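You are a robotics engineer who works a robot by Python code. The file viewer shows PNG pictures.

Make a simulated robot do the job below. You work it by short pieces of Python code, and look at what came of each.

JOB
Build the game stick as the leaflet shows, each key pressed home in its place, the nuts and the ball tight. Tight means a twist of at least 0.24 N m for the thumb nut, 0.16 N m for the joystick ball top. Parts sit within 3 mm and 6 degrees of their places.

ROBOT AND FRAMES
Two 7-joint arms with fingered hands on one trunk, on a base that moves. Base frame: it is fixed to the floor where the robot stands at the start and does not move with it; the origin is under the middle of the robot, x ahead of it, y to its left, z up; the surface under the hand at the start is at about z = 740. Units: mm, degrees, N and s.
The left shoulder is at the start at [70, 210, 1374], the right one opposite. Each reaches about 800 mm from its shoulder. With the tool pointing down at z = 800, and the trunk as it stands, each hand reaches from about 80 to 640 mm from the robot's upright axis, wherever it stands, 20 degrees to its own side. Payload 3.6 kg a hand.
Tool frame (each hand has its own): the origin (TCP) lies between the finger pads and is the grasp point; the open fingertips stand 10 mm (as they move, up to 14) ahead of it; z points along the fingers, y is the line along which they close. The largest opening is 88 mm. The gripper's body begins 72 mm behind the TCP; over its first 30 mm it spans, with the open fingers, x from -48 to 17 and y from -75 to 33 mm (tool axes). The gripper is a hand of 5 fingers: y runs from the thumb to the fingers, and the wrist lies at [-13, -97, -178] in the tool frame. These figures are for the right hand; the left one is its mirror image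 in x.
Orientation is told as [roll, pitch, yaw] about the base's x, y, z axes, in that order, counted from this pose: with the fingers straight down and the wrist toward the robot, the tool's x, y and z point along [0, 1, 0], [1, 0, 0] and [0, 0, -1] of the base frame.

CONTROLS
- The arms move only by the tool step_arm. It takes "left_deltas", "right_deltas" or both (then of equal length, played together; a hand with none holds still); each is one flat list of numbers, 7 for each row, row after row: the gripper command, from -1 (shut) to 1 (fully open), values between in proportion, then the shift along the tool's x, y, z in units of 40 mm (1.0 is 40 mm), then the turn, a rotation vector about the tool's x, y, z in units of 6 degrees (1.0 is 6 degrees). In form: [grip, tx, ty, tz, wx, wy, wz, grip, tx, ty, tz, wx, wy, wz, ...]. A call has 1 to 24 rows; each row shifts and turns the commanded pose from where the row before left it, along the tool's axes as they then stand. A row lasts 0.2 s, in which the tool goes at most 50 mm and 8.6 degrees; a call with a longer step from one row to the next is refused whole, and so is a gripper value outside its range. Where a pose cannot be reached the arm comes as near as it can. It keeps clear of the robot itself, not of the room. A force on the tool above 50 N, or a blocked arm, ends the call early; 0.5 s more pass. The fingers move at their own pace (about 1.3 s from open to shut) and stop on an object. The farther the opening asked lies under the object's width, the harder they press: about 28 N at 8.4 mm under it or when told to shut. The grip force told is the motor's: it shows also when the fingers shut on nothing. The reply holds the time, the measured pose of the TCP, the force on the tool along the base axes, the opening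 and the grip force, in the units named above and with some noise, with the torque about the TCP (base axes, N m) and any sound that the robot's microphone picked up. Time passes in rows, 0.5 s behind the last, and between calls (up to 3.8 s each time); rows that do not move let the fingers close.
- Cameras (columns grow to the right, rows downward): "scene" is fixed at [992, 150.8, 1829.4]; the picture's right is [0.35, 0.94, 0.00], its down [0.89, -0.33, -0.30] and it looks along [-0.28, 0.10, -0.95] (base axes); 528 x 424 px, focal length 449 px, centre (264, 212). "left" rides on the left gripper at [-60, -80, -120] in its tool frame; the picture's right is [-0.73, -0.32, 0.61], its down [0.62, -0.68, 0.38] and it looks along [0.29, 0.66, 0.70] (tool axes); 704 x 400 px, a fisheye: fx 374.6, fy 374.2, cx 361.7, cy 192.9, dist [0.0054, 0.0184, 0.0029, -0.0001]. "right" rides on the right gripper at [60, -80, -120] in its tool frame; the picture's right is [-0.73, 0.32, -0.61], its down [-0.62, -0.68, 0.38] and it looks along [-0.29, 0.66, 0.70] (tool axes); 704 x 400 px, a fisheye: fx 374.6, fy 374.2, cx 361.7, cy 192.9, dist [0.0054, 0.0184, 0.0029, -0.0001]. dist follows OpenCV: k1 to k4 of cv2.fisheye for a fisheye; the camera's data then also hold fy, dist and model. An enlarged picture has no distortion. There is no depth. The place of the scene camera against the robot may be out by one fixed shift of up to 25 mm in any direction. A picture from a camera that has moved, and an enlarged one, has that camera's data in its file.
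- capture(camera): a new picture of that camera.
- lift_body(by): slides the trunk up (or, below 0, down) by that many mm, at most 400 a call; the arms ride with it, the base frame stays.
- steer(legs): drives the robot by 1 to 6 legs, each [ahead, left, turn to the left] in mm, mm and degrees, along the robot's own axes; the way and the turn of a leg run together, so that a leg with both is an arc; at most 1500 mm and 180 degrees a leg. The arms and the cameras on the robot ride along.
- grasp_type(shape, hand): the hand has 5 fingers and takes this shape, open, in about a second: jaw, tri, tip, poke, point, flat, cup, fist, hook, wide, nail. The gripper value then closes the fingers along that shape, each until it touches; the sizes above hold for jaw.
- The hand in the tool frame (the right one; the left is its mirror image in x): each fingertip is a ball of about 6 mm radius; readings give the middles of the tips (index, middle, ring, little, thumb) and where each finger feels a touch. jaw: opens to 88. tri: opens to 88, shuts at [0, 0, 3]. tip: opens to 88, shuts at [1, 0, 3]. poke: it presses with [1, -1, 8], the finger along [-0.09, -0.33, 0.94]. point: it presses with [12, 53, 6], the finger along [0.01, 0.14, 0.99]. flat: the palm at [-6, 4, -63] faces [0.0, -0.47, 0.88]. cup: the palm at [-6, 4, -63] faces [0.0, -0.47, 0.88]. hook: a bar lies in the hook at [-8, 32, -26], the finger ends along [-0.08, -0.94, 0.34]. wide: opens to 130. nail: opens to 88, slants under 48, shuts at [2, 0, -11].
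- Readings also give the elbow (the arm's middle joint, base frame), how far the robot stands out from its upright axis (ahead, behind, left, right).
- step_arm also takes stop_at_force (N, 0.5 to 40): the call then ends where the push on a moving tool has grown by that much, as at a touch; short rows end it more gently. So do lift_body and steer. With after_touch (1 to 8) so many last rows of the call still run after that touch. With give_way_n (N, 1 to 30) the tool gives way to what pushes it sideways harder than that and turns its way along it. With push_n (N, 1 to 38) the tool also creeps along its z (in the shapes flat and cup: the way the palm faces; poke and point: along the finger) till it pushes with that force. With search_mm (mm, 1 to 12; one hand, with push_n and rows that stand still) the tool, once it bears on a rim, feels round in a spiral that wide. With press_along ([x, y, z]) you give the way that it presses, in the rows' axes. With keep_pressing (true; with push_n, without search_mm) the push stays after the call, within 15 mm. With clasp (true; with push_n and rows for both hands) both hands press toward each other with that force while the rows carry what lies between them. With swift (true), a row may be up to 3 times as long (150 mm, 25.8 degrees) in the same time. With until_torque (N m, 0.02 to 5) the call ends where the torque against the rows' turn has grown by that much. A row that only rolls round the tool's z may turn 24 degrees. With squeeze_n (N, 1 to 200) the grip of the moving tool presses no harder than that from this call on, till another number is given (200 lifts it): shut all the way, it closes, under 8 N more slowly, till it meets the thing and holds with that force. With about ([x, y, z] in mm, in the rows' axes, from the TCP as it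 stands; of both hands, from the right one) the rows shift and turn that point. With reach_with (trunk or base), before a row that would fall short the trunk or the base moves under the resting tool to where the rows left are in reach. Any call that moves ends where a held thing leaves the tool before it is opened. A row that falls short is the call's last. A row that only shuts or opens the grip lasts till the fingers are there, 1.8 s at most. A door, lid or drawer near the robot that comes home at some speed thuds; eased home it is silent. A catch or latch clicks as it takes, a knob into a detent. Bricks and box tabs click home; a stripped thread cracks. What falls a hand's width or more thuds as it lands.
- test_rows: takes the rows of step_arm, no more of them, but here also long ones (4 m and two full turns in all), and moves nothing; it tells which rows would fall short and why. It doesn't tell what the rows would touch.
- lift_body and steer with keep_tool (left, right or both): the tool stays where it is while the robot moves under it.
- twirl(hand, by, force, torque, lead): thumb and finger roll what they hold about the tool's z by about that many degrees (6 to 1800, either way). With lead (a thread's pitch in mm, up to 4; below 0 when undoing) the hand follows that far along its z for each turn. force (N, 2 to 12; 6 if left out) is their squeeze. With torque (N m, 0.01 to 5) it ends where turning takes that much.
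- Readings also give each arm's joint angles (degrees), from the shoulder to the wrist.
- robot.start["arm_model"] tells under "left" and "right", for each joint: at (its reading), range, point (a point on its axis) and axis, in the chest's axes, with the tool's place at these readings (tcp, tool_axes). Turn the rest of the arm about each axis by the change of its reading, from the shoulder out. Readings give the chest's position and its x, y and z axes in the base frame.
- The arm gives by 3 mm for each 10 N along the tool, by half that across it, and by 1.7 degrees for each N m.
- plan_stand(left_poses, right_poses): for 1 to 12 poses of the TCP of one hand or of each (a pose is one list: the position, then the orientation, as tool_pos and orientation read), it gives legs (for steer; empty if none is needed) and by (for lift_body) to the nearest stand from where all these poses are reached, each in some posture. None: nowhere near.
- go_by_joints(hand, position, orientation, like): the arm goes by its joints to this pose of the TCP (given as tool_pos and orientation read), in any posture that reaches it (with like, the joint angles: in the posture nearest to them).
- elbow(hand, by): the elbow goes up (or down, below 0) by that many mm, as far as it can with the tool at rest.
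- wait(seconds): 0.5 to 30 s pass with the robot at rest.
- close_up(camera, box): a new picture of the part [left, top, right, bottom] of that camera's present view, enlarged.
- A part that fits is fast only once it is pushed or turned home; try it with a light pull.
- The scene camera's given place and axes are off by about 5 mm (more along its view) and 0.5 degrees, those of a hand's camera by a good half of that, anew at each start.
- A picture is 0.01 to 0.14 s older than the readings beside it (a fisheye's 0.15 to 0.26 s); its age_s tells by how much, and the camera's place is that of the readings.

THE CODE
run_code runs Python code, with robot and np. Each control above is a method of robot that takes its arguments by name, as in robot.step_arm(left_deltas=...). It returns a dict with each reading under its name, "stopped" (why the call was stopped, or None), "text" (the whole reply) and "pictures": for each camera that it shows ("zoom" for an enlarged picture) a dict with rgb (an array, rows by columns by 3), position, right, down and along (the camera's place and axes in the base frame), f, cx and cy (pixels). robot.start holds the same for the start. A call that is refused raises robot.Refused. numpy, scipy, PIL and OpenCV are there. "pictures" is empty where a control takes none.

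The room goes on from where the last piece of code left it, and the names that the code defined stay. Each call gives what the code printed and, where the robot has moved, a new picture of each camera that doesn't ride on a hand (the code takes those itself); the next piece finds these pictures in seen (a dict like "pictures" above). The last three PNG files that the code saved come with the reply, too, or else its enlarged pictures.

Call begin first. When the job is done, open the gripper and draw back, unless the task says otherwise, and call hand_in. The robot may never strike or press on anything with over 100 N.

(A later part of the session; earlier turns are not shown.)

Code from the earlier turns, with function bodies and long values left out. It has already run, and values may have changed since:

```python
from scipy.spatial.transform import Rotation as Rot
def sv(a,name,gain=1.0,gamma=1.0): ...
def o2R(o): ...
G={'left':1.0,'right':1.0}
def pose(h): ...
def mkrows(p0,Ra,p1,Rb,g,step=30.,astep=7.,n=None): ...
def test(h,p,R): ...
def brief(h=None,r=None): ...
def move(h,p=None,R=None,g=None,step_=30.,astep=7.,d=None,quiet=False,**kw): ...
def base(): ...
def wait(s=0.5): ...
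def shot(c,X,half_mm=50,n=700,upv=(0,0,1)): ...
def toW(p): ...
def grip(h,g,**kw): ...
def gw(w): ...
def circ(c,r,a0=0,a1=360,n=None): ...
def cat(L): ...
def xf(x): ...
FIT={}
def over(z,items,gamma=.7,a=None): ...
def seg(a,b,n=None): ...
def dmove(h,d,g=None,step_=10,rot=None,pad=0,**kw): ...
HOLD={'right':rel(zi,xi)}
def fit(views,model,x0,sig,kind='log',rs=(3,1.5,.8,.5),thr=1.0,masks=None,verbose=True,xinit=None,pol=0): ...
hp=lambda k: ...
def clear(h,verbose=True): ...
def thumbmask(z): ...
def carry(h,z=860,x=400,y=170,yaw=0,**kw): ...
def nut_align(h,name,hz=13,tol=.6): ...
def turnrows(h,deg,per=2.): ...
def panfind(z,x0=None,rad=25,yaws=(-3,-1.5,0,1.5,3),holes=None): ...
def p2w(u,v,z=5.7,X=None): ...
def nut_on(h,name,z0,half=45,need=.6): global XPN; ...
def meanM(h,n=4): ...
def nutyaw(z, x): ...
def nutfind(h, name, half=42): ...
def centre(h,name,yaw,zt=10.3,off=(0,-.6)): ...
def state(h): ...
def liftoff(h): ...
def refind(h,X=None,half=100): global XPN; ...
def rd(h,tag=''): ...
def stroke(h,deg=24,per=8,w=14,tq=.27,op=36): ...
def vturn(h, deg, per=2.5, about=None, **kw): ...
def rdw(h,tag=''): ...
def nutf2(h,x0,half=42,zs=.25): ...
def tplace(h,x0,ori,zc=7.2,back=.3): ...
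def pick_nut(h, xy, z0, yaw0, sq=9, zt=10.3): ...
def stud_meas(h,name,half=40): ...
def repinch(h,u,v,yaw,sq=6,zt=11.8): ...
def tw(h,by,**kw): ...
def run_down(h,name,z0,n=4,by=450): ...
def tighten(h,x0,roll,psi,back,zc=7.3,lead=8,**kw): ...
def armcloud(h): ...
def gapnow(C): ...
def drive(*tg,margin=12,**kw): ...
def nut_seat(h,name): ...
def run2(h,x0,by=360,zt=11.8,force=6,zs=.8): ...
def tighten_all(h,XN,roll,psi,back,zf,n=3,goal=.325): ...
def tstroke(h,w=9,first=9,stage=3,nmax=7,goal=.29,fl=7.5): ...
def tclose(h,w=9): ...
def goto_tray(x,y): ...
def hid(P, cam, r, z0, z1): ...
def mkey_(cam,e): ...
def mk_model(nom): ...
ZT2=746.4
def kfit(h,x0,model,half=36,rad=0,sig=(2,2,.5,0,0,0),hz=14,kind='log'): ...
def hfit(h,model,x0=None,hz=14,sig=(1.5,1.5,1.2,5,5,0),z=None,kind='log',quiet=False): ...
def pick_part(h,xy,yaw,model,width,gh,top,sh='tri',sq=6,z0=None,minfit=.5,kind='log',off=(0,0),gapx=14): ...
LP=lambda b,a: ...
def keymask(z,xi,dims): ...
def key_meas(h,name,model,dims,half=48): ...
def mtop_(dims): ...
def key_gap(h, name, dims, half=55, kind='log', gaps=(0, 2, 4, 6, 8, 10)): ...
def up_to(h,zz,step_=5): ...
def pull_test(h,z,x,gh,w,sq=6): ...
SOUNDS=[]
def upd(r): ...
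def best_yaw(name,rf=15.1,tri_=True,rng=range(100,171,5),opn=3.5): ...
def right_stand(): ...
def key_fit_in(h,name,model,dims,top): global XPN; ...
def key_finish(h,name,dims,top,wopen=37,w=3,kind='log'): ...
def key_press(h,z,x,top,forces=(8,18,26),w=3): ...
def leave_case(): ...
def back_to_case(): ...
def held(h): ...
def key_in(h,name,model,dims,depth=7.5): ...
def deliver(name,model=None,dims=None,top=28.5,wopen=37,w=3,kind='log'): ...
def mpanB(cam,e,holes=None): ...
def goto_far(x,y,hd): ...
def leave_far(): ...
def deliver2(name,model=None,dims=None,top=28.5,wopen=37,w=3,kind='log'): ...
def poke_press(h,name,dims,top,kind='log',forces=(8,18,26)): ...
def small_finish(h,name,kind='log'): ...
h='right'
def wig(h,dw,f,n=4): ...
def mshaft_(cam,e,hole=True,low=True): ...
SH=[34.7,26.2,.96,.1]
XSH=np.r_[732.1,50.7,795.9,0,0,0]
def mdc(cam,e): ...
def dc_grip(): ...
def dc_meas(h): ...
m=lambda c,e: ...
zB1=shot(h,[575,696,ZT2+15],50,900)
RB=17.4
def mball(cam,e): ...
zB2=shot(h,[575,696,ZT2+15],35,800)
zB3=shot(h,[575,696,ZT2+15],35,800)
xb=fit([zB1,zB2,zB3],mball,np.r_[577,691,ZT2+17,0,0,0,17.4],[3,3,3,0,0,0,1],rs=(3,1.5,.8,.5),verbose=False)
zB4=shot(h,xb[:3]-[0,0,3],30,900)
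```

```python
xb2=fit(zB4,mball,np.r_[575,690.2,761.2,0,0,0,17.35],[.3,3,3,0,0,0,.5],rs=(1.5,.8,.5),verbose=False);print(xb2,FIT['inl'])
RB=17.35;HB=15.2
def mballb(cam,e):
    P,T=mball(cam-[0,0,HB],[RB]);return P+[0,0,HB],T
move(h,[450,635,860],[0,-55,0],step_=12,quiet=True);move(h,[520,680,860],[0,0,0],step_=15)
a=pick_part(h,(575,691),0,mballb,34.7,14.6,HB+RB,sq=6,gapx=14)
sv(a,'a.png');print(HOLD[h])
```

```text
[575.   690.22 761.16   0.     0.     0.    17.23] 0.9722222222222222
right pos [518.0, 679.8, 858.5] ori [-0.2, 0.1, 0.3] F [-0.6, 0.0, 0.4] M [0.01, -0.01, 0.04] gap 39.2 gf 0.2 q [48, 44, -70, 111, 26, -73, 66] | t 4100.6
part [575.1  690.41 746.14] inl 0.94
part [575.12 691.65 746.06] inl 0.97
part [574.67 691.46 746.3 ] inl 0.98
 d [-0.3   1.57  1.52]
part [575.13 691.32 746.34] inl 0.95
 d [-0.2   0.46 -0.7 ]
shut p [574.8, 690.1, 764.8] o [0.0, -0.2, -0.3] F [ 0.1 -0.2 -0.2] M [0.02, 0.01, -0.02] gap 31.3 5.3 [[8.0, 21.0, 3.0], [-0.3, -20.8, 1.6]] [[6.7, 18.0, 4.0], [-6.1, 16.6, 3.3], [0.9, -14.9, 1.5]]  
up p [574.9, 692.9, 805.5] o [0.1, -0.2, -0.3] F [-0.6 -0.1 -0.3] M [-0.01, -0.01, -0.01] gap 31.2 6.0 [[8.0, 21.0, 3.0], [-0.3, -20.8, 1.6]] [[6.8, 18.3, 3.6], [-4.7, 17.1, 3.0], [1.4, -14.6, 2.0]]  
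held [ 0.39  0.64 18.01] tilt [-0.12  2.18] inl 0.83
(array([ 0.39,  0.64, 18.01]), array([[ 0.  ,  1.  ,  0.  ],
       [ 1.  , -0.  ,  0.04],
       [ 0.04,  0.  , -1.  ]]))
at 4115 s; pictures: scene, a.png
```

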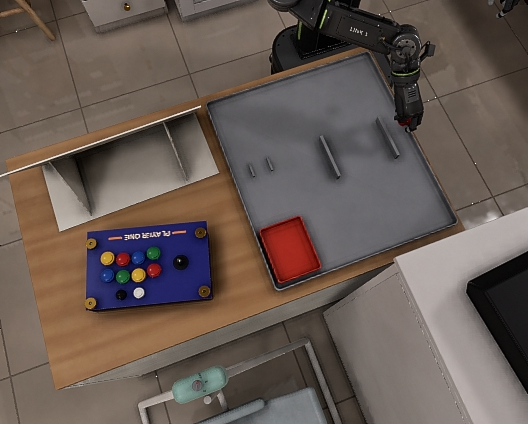

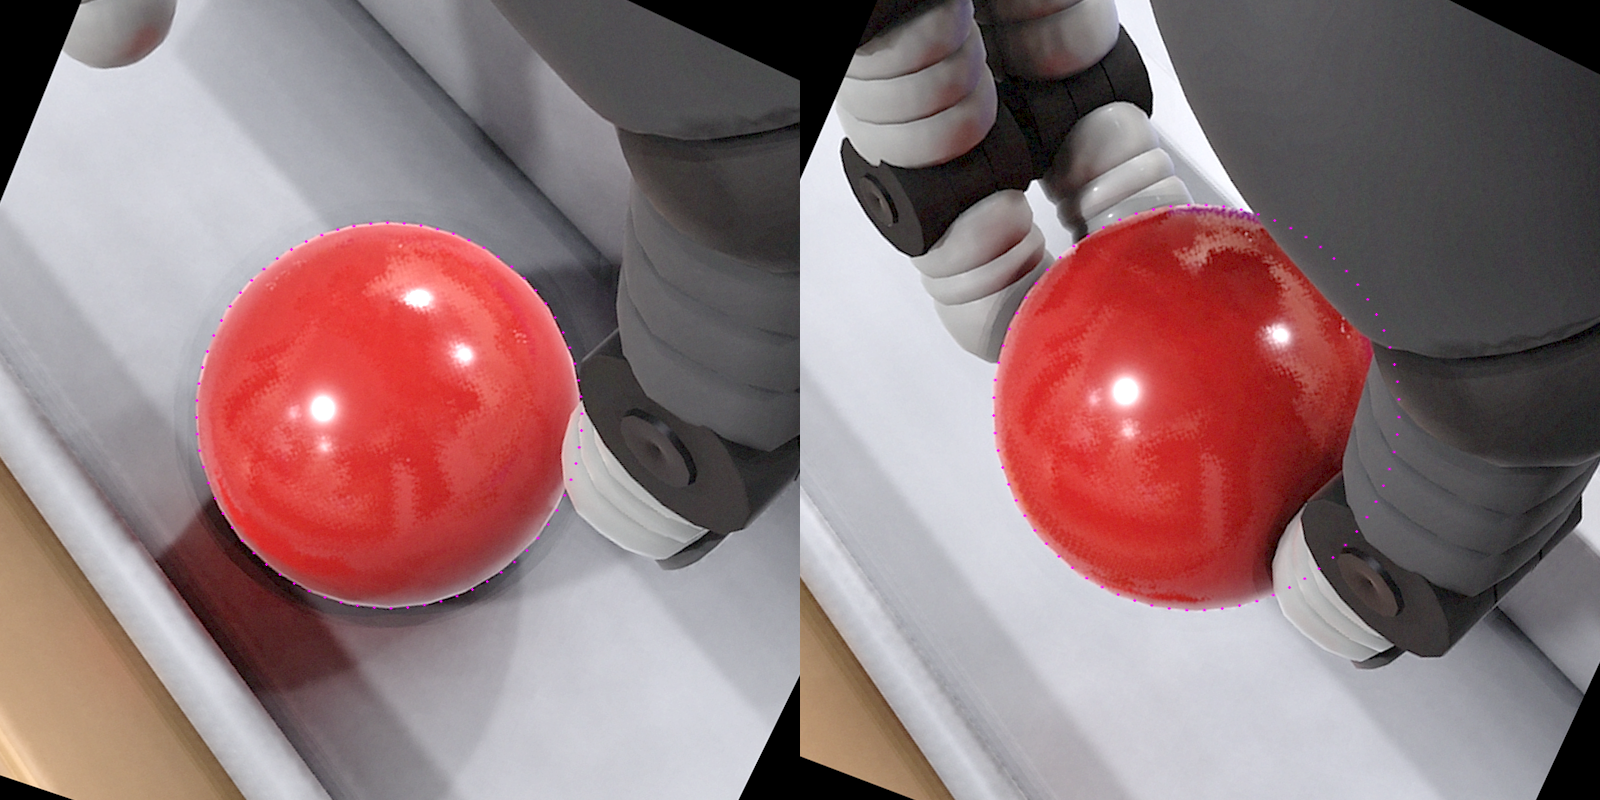

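```python
grip(h,gw(34.7-10.5),squeeze_n=6);held(h)
dmove(h,[0,0,50],step_=15)
move(h,toW([450,-120,1000]),[0,0,base()[2]],step_=25);brief('left')
t=test('left',toW([450,0,905]),[0,-60,base()[2]-35])
```

```text
holding: gap 31.2 force 6.4 touches 3
right pos [455.6, 708.9, 1003.2] ori [-0.2, 0.0, 0.1] F [0.2, 0.1, -0.6] M [0.0, 0.01, 0.02] gap 31.8 gf 5.8 q [96, 47, -100, 132, 51, -81, 90] | t 4118.4
left pos [402.3, 1000.7, 889.4] ori [-0.4, -0.2, -0.2] F [0.1, -0.4, -0.5] M [-0.02, 0.0, -0.01] gap 32.5 gf 0.1 q [63, 60, -93, 139, 24, -78, 86] | t 4118.4
every row is in reach
left fingertips at the last pose, as now bent (base frame): [[464.0, 825.0, 923.0], [427.0, 858.0, 923.0], [430.0, 874.0, 924.0], [431.0, 885.0, 926.0], [446.0, 837.0, 886.0]]
at 4118 s; pictures: scene
```

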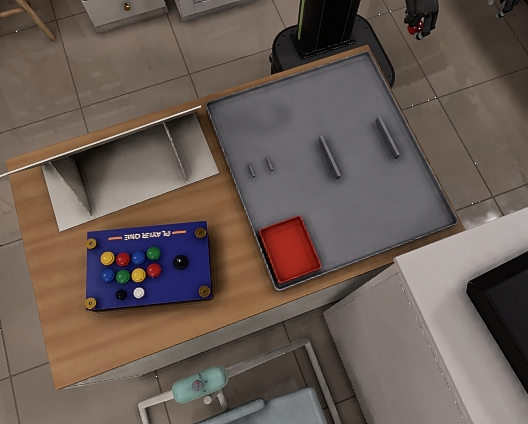

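```python
move('left',toW([450,0,895]),[0,-60,base()[2]-35],step_=20,stop_at_force=8) if False else move('left',toW([450,10,895]),[0,-60,base()[2]-35],step_=20)
wait();p,R=pose(h);cb=p+R@[.4,.6,2.8]
zU1=shot('left',cb,30,900);sv(over(zU1,[(mball,np.r_[cb,0,0,0,RB])],gamma=.55),'a.png');print(zU1['along'],zU1['position'],pose(h)[0])
```

```text
left pos [452.2, 842.3, 893.8] ori [0.4, -59.9, -34.9] F [-0.3, 0.5, 0.8] M [-0.01, 0.0, -0.01] gap 32.6 gf 0.0 q [43, 43, -99, 113, -75, -53, 120] | t 4121.1
[ 0.6  -0.66  0.46] [303.67 874.74 884.3 ] [ 453.9  708.7 1003.5]
at 4122 s; pictures: scene, a.png
```

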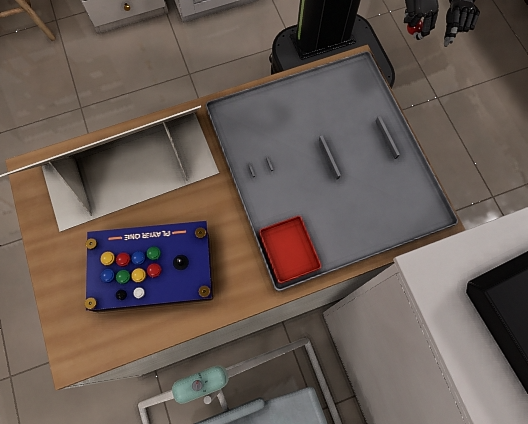

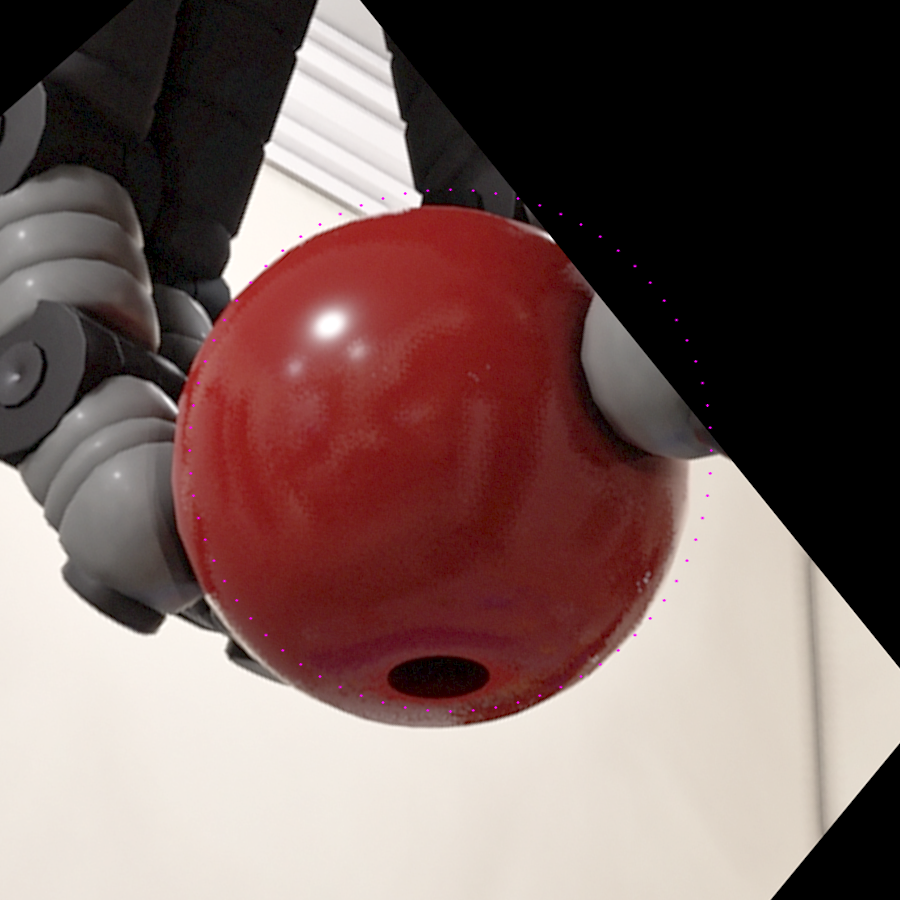

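```python
def mballh(cam,e):
    hb,rh=e if len(e) else (HB,3.4)
    P,T=mball(cam,[RB]);c=circ([0,0,-hb],rh,n=40)
    return np.vstack([P,c[0]]),np.vstack([T,c[1]])
def under(free=0.05):
    wait();p,R=pose('right');cb=p+R@[.4,.6,2.8];z=shot('left',cb,30,900)
    x0=fit(z,lambda c,e:mball(c,[RB]),np.r_[cb,0,0,0],[3,3,3,0,0,0],rs=(3,2,1,.5),verbose=False);best=None
    for t in([0,0],[4,0],[-4,0],[0,4],[0,-4]):
        x=fit(z,mballh,np.r_[x0,HB,3.4],[1,1,1,8,8,0,free,.2],rs=(1.2,.8,.4),verbose=False,xinit=np.r_[x0[:3],t,0,HB,3.4])
        if best is None or FIT['n']>best[0]:best=(FIT['n'],x,FIT['inl'])
    x=best[1];ax=R.T@xf(x[:6])[1]@[0,0,-1.]
    print('ball',x,'inl',round(best[2],2),'hole axis in tool (deg)',np.degrees(ax[:2]))
    return z,x,ax,over(z,[(mballh,x)],gamma=.55)
move('left',toW([450,10,895]),[0,-66,base()[2]-43],step_=20,quiet=True)
zU1,x1,ax1,a1=under()
move(h,pose(h)[0],[0,0,base()[2]+60],quiet=True)
zU2,x2,ax2,a2=under()
sv(np.hstack([a1,a2]),'a.png');print(zU1['along'])
```

```text
ball [ 457.42  708.9  1000.66   -2.08    1.02    0.     15.2     3.38] inl 0.88 hole axis in tool (deg) [-1.88 -0.92]
ball [454.25 710.68 999.23  -3.32  -0.69   0.    15.21   3.39] inl 0.9 hole axis in tool (deg) [-2.04 -2.64]
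[ 0.53 -0.69  0.49]
at 4126 s; pictures: scene, a.png
```

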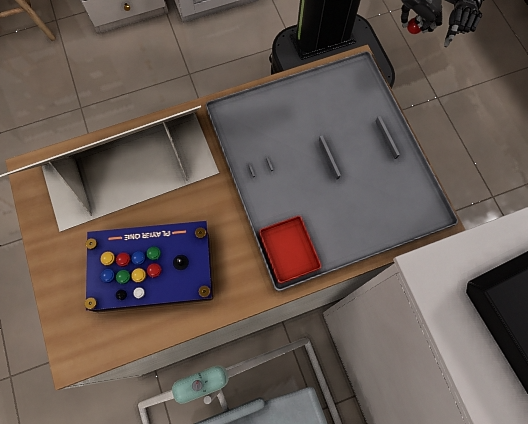

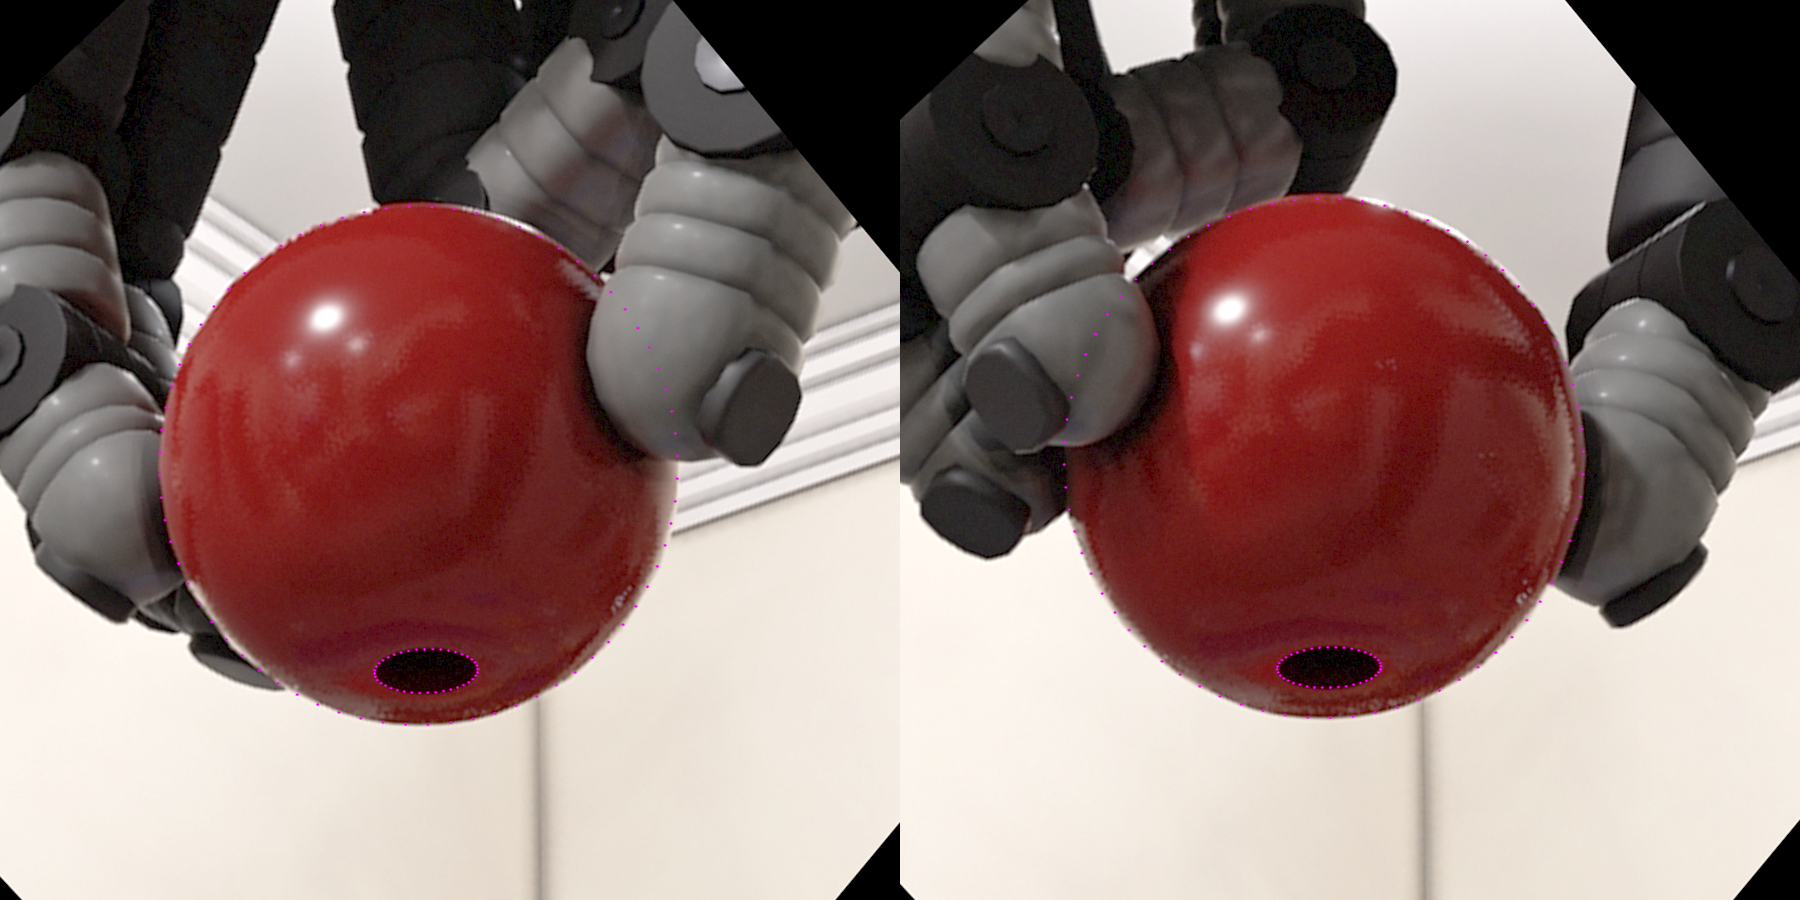

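```python
move(h,pose(h)[0],[0,0,base()[2]],quiet=True)
move('left',toW([420,120,895]),[0,-30,base()[2]-10],step_=25,quiet=True);carry('left',z=890,step_=25)
carry(h,z=890,step_=20);held(h)
back_to_case();held(h)
z,x=hfit(h,mballb,hz=15,sig=(1.5,1.5,1.2,0,0,0));sv(over(z,[(mballb,x)],gamma=.6),'a.png')
```

```text
left pos [403.2, 1000.8, 890.1] ori [0.3, -0.1, 0.4] F [0.5, -0.1, 0.2] M [-0.02, -0.01, 0.0] gap 32.6 gf 0.1 q [58, 60, -87, 138, 23, -80, 84] | t 4132.0
right pos [402.8, 663.5, 888.9] ori [0.2, 0.1, 0.4] F [0.1, -0.2, 0.6] M [0.04, -0.03, 0.0] gap 31.3 gf 5.5 q [93, 54, -124, 138, 26, -71, 102] | t 4134.1
holding: gap 31.3 force 5.5 touches 3
base [ 699.  -631.3  112.2] t 4160.0
holding: gap 28.8 force 6.1 touches 3
held [ 1.25 -0.26 18.62] tilt [-6.08 -0.92] inl 0.98
at 4160 s; pictures: scene, a.png
```

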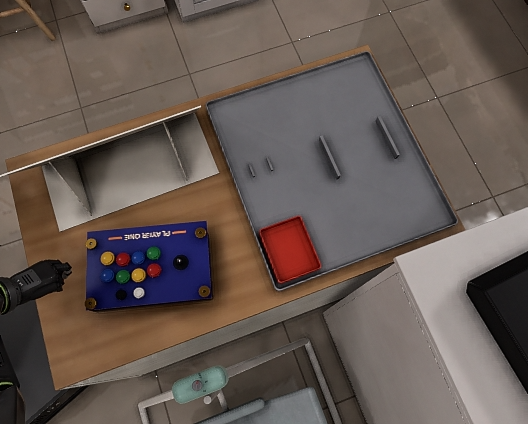

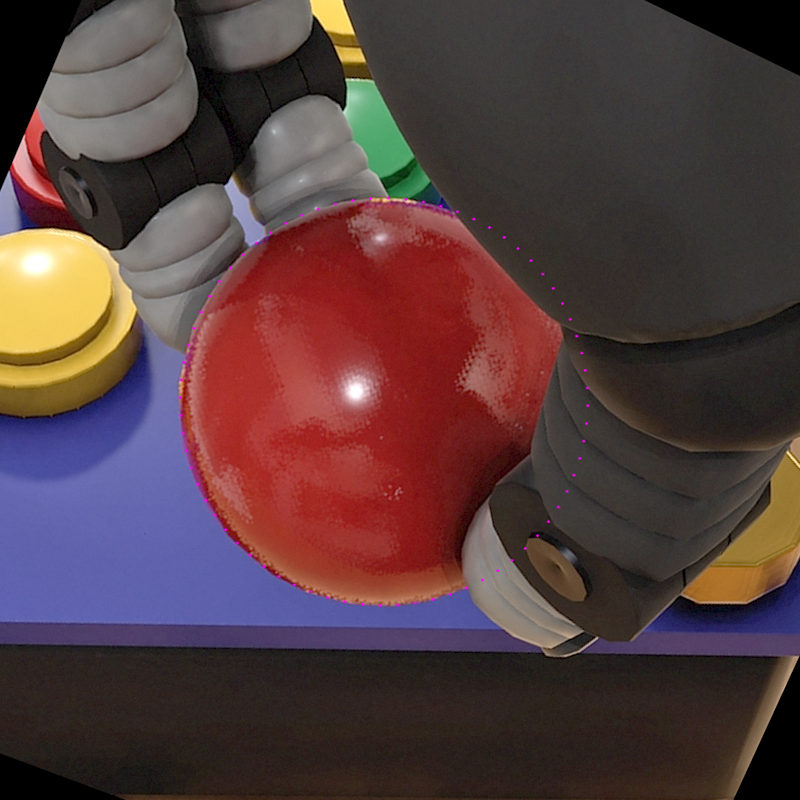

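```python
move(h,toW([420,-200,1003]),[0,0,base()[2]],step_=25)
move('left',toW([420,60,895]),[0,-40,base()[2]-20],step_=25,quiet=True);print(gapnow(armcloud('left')))
move('left',toW([418,-70,895]),[0,-66,base()[2]-43],step_=20);print(gapnow(armcloud('left')))
zU1,x1,ax1,a1=under()
move(h,pose(h)[0],[0,0,base()[2]+60],quiet=True)
zU2,x2,ax2,a2=under()
def solve_ax(pairs):
    A=[];b=[]
    for z,ax,R in pairs:
        r=R.T@z['right'];A.append(r[:2]);b.append(r[:2]@ax[:2])
    return np.degrees(np.linalg.lstsq(np.array(A),np.array(b),rcond=None)[0])
AX=solve_ax([(zU1,ax1,o2R([0,0,base()[2]])),(zU2,ax2,o2R([0,0,base()[2]+60]))]);print('axis',AX)
sv(np.hstack([a1,a2]),'a.png')
```

```text
right pos [724.6, -166.8, 1000.4] ori [0.2, 0.0, 112.5] F [-0.2, -0.1, -0.4] M [0.02, 0.03, -0.01] gap 28.7 gf 5.7 q [108, 65, -117, 141, 49, -70, 84] | t 4162.0
30.103970736606357
left pos [604.0, -221.7, 892.6] ori [0.1, -66.1, 69.1] F [1.0, 0.4, 0.6] M [0.03, 0.03, -0.01] gap 32.6 gf 0.0 q [41, 31, -101, 105, -85, -55, 125] | t 4166.8
78.86823257207672
ball [ 723.76 -165.32  996.74   -1.15   -3.87    0.     15.2     3.4 ] inl 0.9 hole axis in tool (deg) [-3.33 -2.55]
ball [ 725.67 -166.23  997.75    3.86   -4.1     0.     15.21    3.39] inl 0.88 hole axis in tool (deg) [-4.51 -3.49]
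axis [-2.94 -2.86]
at 4171 s; pictures: scene, a.png
```

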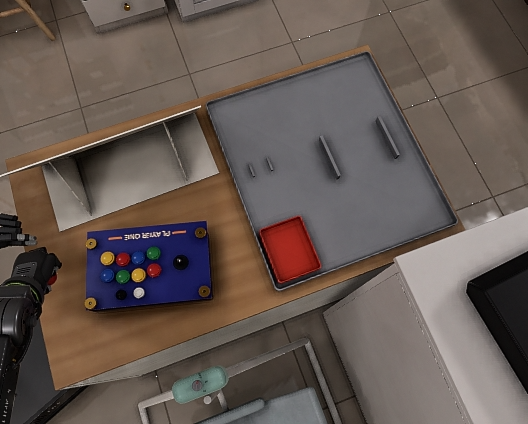

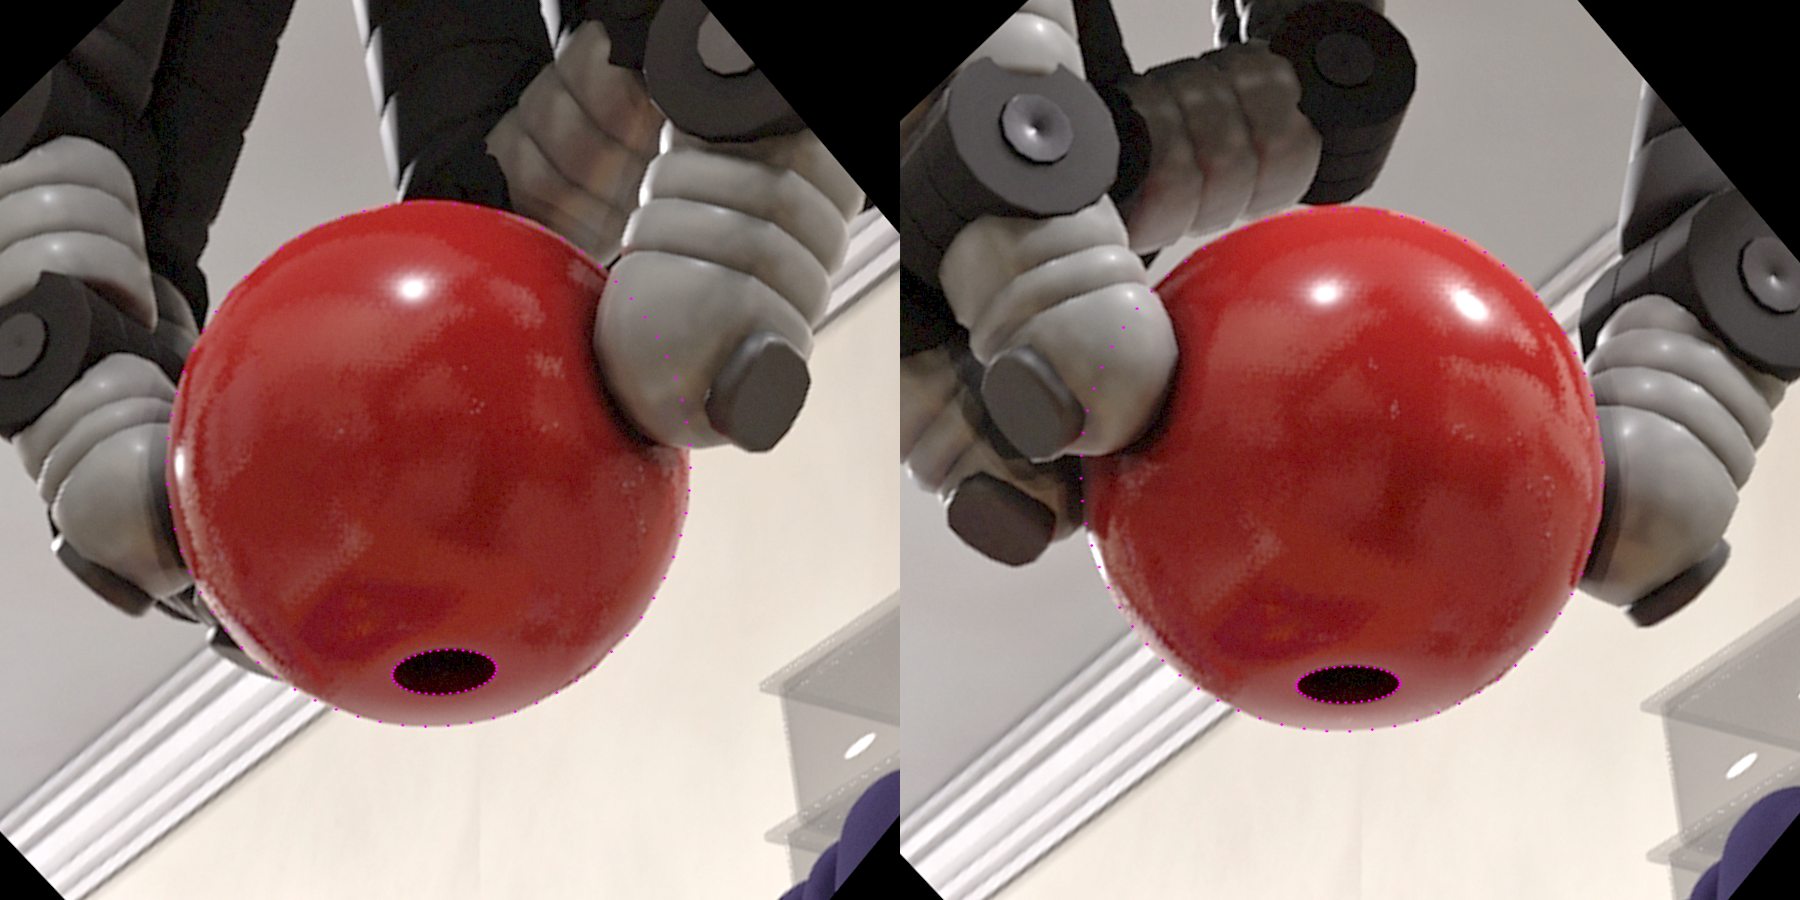

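```python
axt=np.r_[np.radians(AX),1];axt/=np.linalg.norm(axt)
def Rball(yaw):
    # tool orientation that stands the ball's hole upright
    rv=np.cross(axt,[0,0,1.]);return o2R([0,0,yaw])@Rot.from_rotvec(rv).as_matrix()
print(Rball(140)@axt)
move(h,[732.6,50.5,900],Rball(140),step_=20);clear(h,False)
move('left',[600,-215,858],[0,-55,72],step_=12);print(gapnow(armcloud('left')))
for yw in(165,100,70):
    t=robot.test_rows(right_deltas=[v for r_ in mkrows(*pose(h),np.array([732.6,50.5,848]),Rball(yw),G[h],30,7) for v in r_]);print(yw,t['text'][:90])
wait();zL=shot('left',[732.6,50.5,845],55,900);zR=shot(h,[732.6,50.5,850],60,900)
sv(np.hstack([over(zL,[(mdc,XSH)],gamma=.6),over(zR,[(mdc,XSH)],gamma=.6)]),'a.png')
```

```text
[ 0.  0. -1.]
right pos [732.3, 52.6, 898.6] ori [2.7, -2.9, 140.1] F [0.2, 0.7, 0.4] M [0.02, 0.04, 0.01] gap 28.1 gf 5.7 q [91, 52, -115, 78, 106, -26, -10] | t 4173.8
left pos [600.8, -214.2, 858.1] ori [0.4, -55.3, 71.7] F [-0.5, -0.1, -0.1] M [-0.01, 0.01, -0.01] gap 32.6 gf 0.2 q [41, 31, -99, 107, -69, -50, 113] | t 4174.9
87.71738048298853
165 every row is in reach
right fingertips at the last pose, as now bent (base frame): [[710.0
100 every row is in reach
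right fingertips at the last pose, as now bent (base frame): [[721.0
70 every row is in reach
right fingertips at the last pose, as now bent (base frame): [[732.0
at 4175 s; pictures: scene, a.png
```

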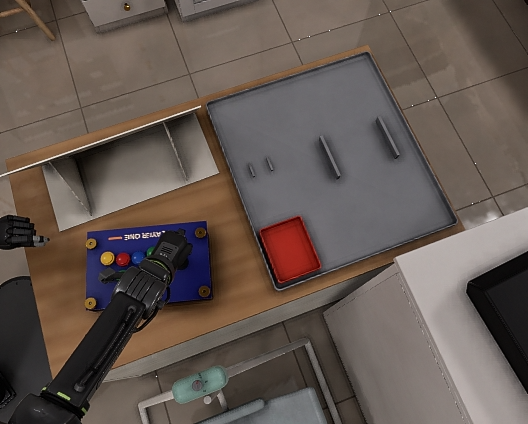

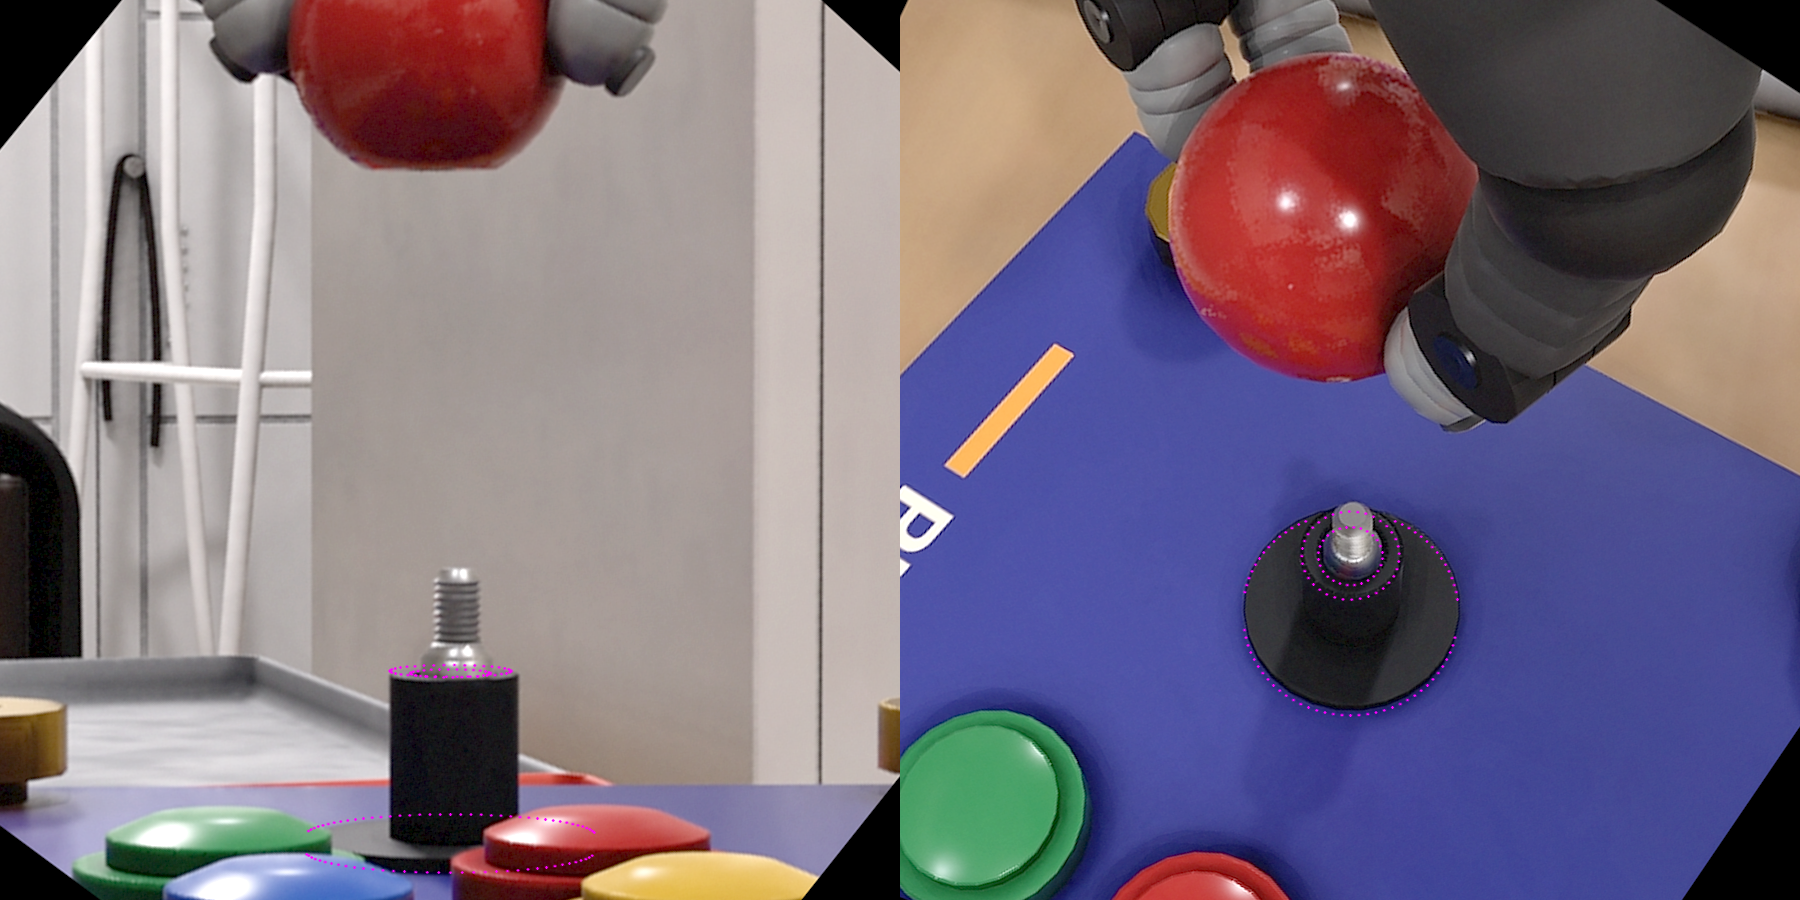

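```python
def mballL(cam,e):
    P,T=mball(cam,[RB]);k=(P[:,2]>-HB+1)&((P[:,2]<-9)|(P[:,2]>6))
    a=np.degrees(np.arctan2(cam[1],cam[0]));c=circ([0,0,-HB],8.3,a-70,a+70,14)
    return np.vstack([P[k],c[0]]),np.vstack([T[k],c[1]])
def mtipL(cam,e):
    a=np.degrees(np.arctan2(cam[1],cam[0]));L=[circ([0,0,34.7],1.9,a+110,a+250,8)]
    for s in(-1,1):
        t=np.radians(a+s*89);u=np.array([np.cos(t),np.sin(t),0]);L.append(seg(u*2.85+[0,0,27],u*2.85+[0,0,33],12))
    return cat(L)
def mtubeL(cam,e):
    a=np.degrees(np.arctan2(cam[1],cam[0]));L=[circ([0,0,21.7],7.8,a+90,a+135,6),circ([0,0,21.7],7.8,a+225,a+270,6),circ([0,0,21.7],7.8,a-70,a+70,14)]
    for s in(-1,1):
        t=np.radians(a+s*89);u=np.array([np.cos(t),np.sin(t),0]);L.append(seg(u*7.9+[0,0,12],u*7.9+[0,0,21],14))
    return cat(L)
def ballmask(z,c):
    tm=thumbmask(z)
    def f(P):
        D=P-z['position'];D/=np.linalg.norm(D,axis=1)[:,None];w=c-z['position'];return (np.linalg.norm(w-(D@w)[:,None]*D,axis=1)<RB+1.2)|tm(P)
    return f
# tip relative to the cover, while it is in sight
xd=fit(zR,mdc,XSH,[2,2,.3,0,0,0],rs=(2,1.2,.7,.4),verbose=False);i1=FIT['inl']
mt_=lambda c,e:mshaft_(c,SH,hole=False,low=False)
xs=fit(zR,mt_,xd,[.5,.5,.02,0,0,0],rs=(.8,.5,.3),verbose=False);print(xd,xs,i1,FIT['inl'])
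TIPOFF=(xs-xd)[:3]*[1,1,0]
def ball_meas(tip=True):
    wait();p,R=pose('right');cb=p+R@[.9,0,3]
    zL=shot('left',[XSH[0],XSH[1],(cb[2]+15+806)/2],max(32,(cb[2]+17-806)/2+3),900)
    zR=shot('right',[XSH[0],XSH[1],(cb[2]+800)/2+3],max(40,(cb[2]-796)*.42+16),900)
    bR=fit(zR,lambda c,e:mball(c,[RB]),np.r_[cb,0,0,0],[2,2,1,0,0,0],rs=(2,1.2,.7,.4),masks=[thumbmask(zR)],verbose=False);i1=FIT['inl']
    dR=fit(zR,mdc,XSH,[2,2,.3,0,0,0],rs=(2,1.2,.7,.4),masks=[ballmask(zR,bR[:3])],verbose=False);i2=FIT['inl']
    tL=fit(zL,mtubeL,dR,[1.5,1.5,1.5,0,0,0],rs=(2,1.2,.7,.4),verbose=False);i3=FIT['inl']
    sL=fit(zL,mtipL,tL+np.r_[TIPOFF,0,0,0],[.4,.4,.4,0,0,0],rs=(.7,.4),verbose=False) if tip else tL+np.r_[TIPOFF,0,0,0]
    bL=fit(zL,mballL,bR+tL-dR,[1.5,1.5,1.5,0,0,0],rs=(2,1.2,.7,.4),verbose=False);i4=FIT['inl']
    # three equations: the offset across the left view (2) and across the right view (2), solved together
    A=[];b=[];w=[]
    for z,dv,ww in((zL,bL[:3]-sL[:3],(1,1)),(zR,bR[:3]-dR[:3]-TIPOFF,(1,.7))):
        for ax,k in zip((z['right'],z['down']),ww):A.append(ax*k);b.append(ax@dv*k)
    c,res=np.linalg.lstsq(np.array(A),np.array(b),rcond=None)[:2]
    c=c-[0,0,HB+SH[0]]
    print('flat-tip',c,'res',np.sqrt(res),'inl',np.round([i1,i2,i3,i4],2),'L',bL[:3]-sL[:3],'R',bR[:3]-dR[:3]-TIPOFF)
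    return c,np.hstack([over(zL,[(mballL,bL),(mtubeL,tL),(mtipL,sL)],gamma=.6),over(zR,[(mball,np.r_[bR,RB]),(mdc,dR)],gamma=.6)])
move(h,[732.6,50.5,865],Rball(150),step_=10,quiet=True)
c,a=ball_meas()
for it in range(4):
    dmove(h,np.r_[-c[:2]*.85,(3.5-c[2])*(abs(3.5-c[2])>1.5)],step_=4,pad=1,stop_at_force=2);c,a=ball_meas()
    if np.hypot(*c[:2])<.6:break
sv(a,'a.png')
```

```text
[732.52  51.35 795.99   0.     0.     0.  ] [732.74  51.03 795.99   0.     0.     0.  ] 0.8527131782945736 0.8620689655172413
flat-tip [-3.3  -2.43 16.43] res [0.03] inl [0.93 0.8  0.93 0.86] L [-3.37 -2.75 66.33] R [-3.01 -3.   67.34]
flat-tip [-0.49  1.01  3.45] res [0.07] inl [0.9  0.81 0.91 0.75] L [-0.48  0.91 53.34] R [-0.25  0.54 54.26]
flat-tip [0.06 0.6  3.29] res [0.1] inl [0.88 0.82 0.87 0.78] L [-0.    0.59 53.22] R [ 0.44  0.   54.07]
flat-tip [ 0.63 -0.37  3.13] res [0.05] inl [0.93 0.85 0.89 0.78] L [ 0.76 -0.04 53.  ] R [ 0.69 -0.51 53.35]
flat-tip [ 0.53 -0.83  2.97] res [0.02] inl [0.93 0.86 0.89 0.78] L [ 0.67 -0.31 52.84] R [ 0.69 -1.09 53.28]
at 4183 s; pictures: scene, a.png
```

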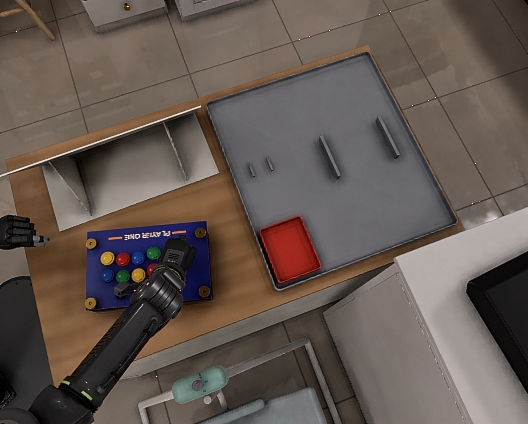

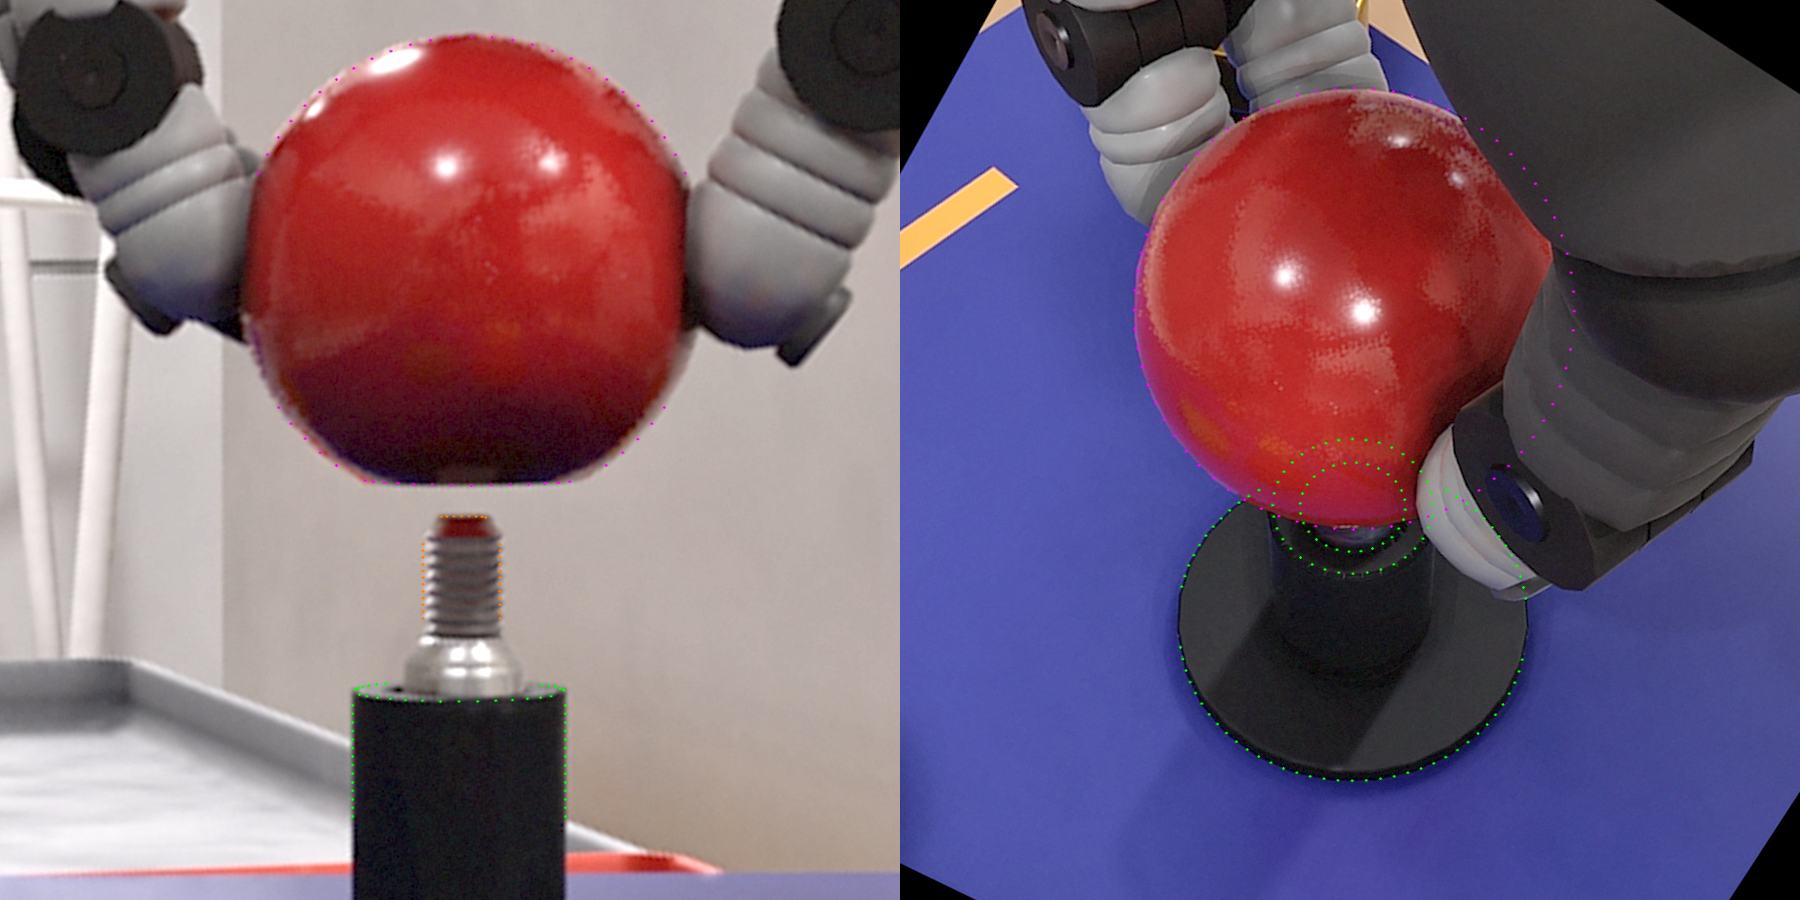

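```python
n0=len(SOUNDS)
r=dmove(h,[-.5,.7,-1.5],step_=1,pad=1,stop_at_force=2)
c,a=ball_meas()
r=dmove(h,np.r_[-c[:2]*.7,-2.5],step_=1,stop_at_force=2)
if not r['stopped']:r=dmove(h,[0,0,-7],step_=1,stop_at_force=2)
rdw(h,'down');c,a=ball_meas(False);sv(a,'a.png')
```

```text
flat-tip [-1.24 -0.17  2.62] res [0.03] inl [0.9  0.79 0.85 0.78] L [-1.13  0.14 52.49] R [-0.89 -0.84 53.7 ]
down p [735.7, 49.8, 845.1] o [3.2, -2.5, 149.8] F [ 0.4 -0.8  0.9] M [-0.01, -0.02, 0.04] gap 29.5 6.0 [[7.0, 20.8, 4.4], [-0.1, -20.1, 1.9]] [[6.2, 18.0, 4.2], [-5.4, 18.0, 3.2], [0.3, -14.3, 1.5]]  stopped in row 6 (right hand): the force on the tool changed by as much as was asked; the commanded pose now lies on the row's line, as far along as the tool got
flat-tip [ 0.01  0.09 -3.53] res [0.06] inl [0.93 0.94 0.93 0.76] L [ 0.22  0.68 46.31] R [-0.03  0.11 46.42]
at 4187 s; pictures: scene, a.png
```

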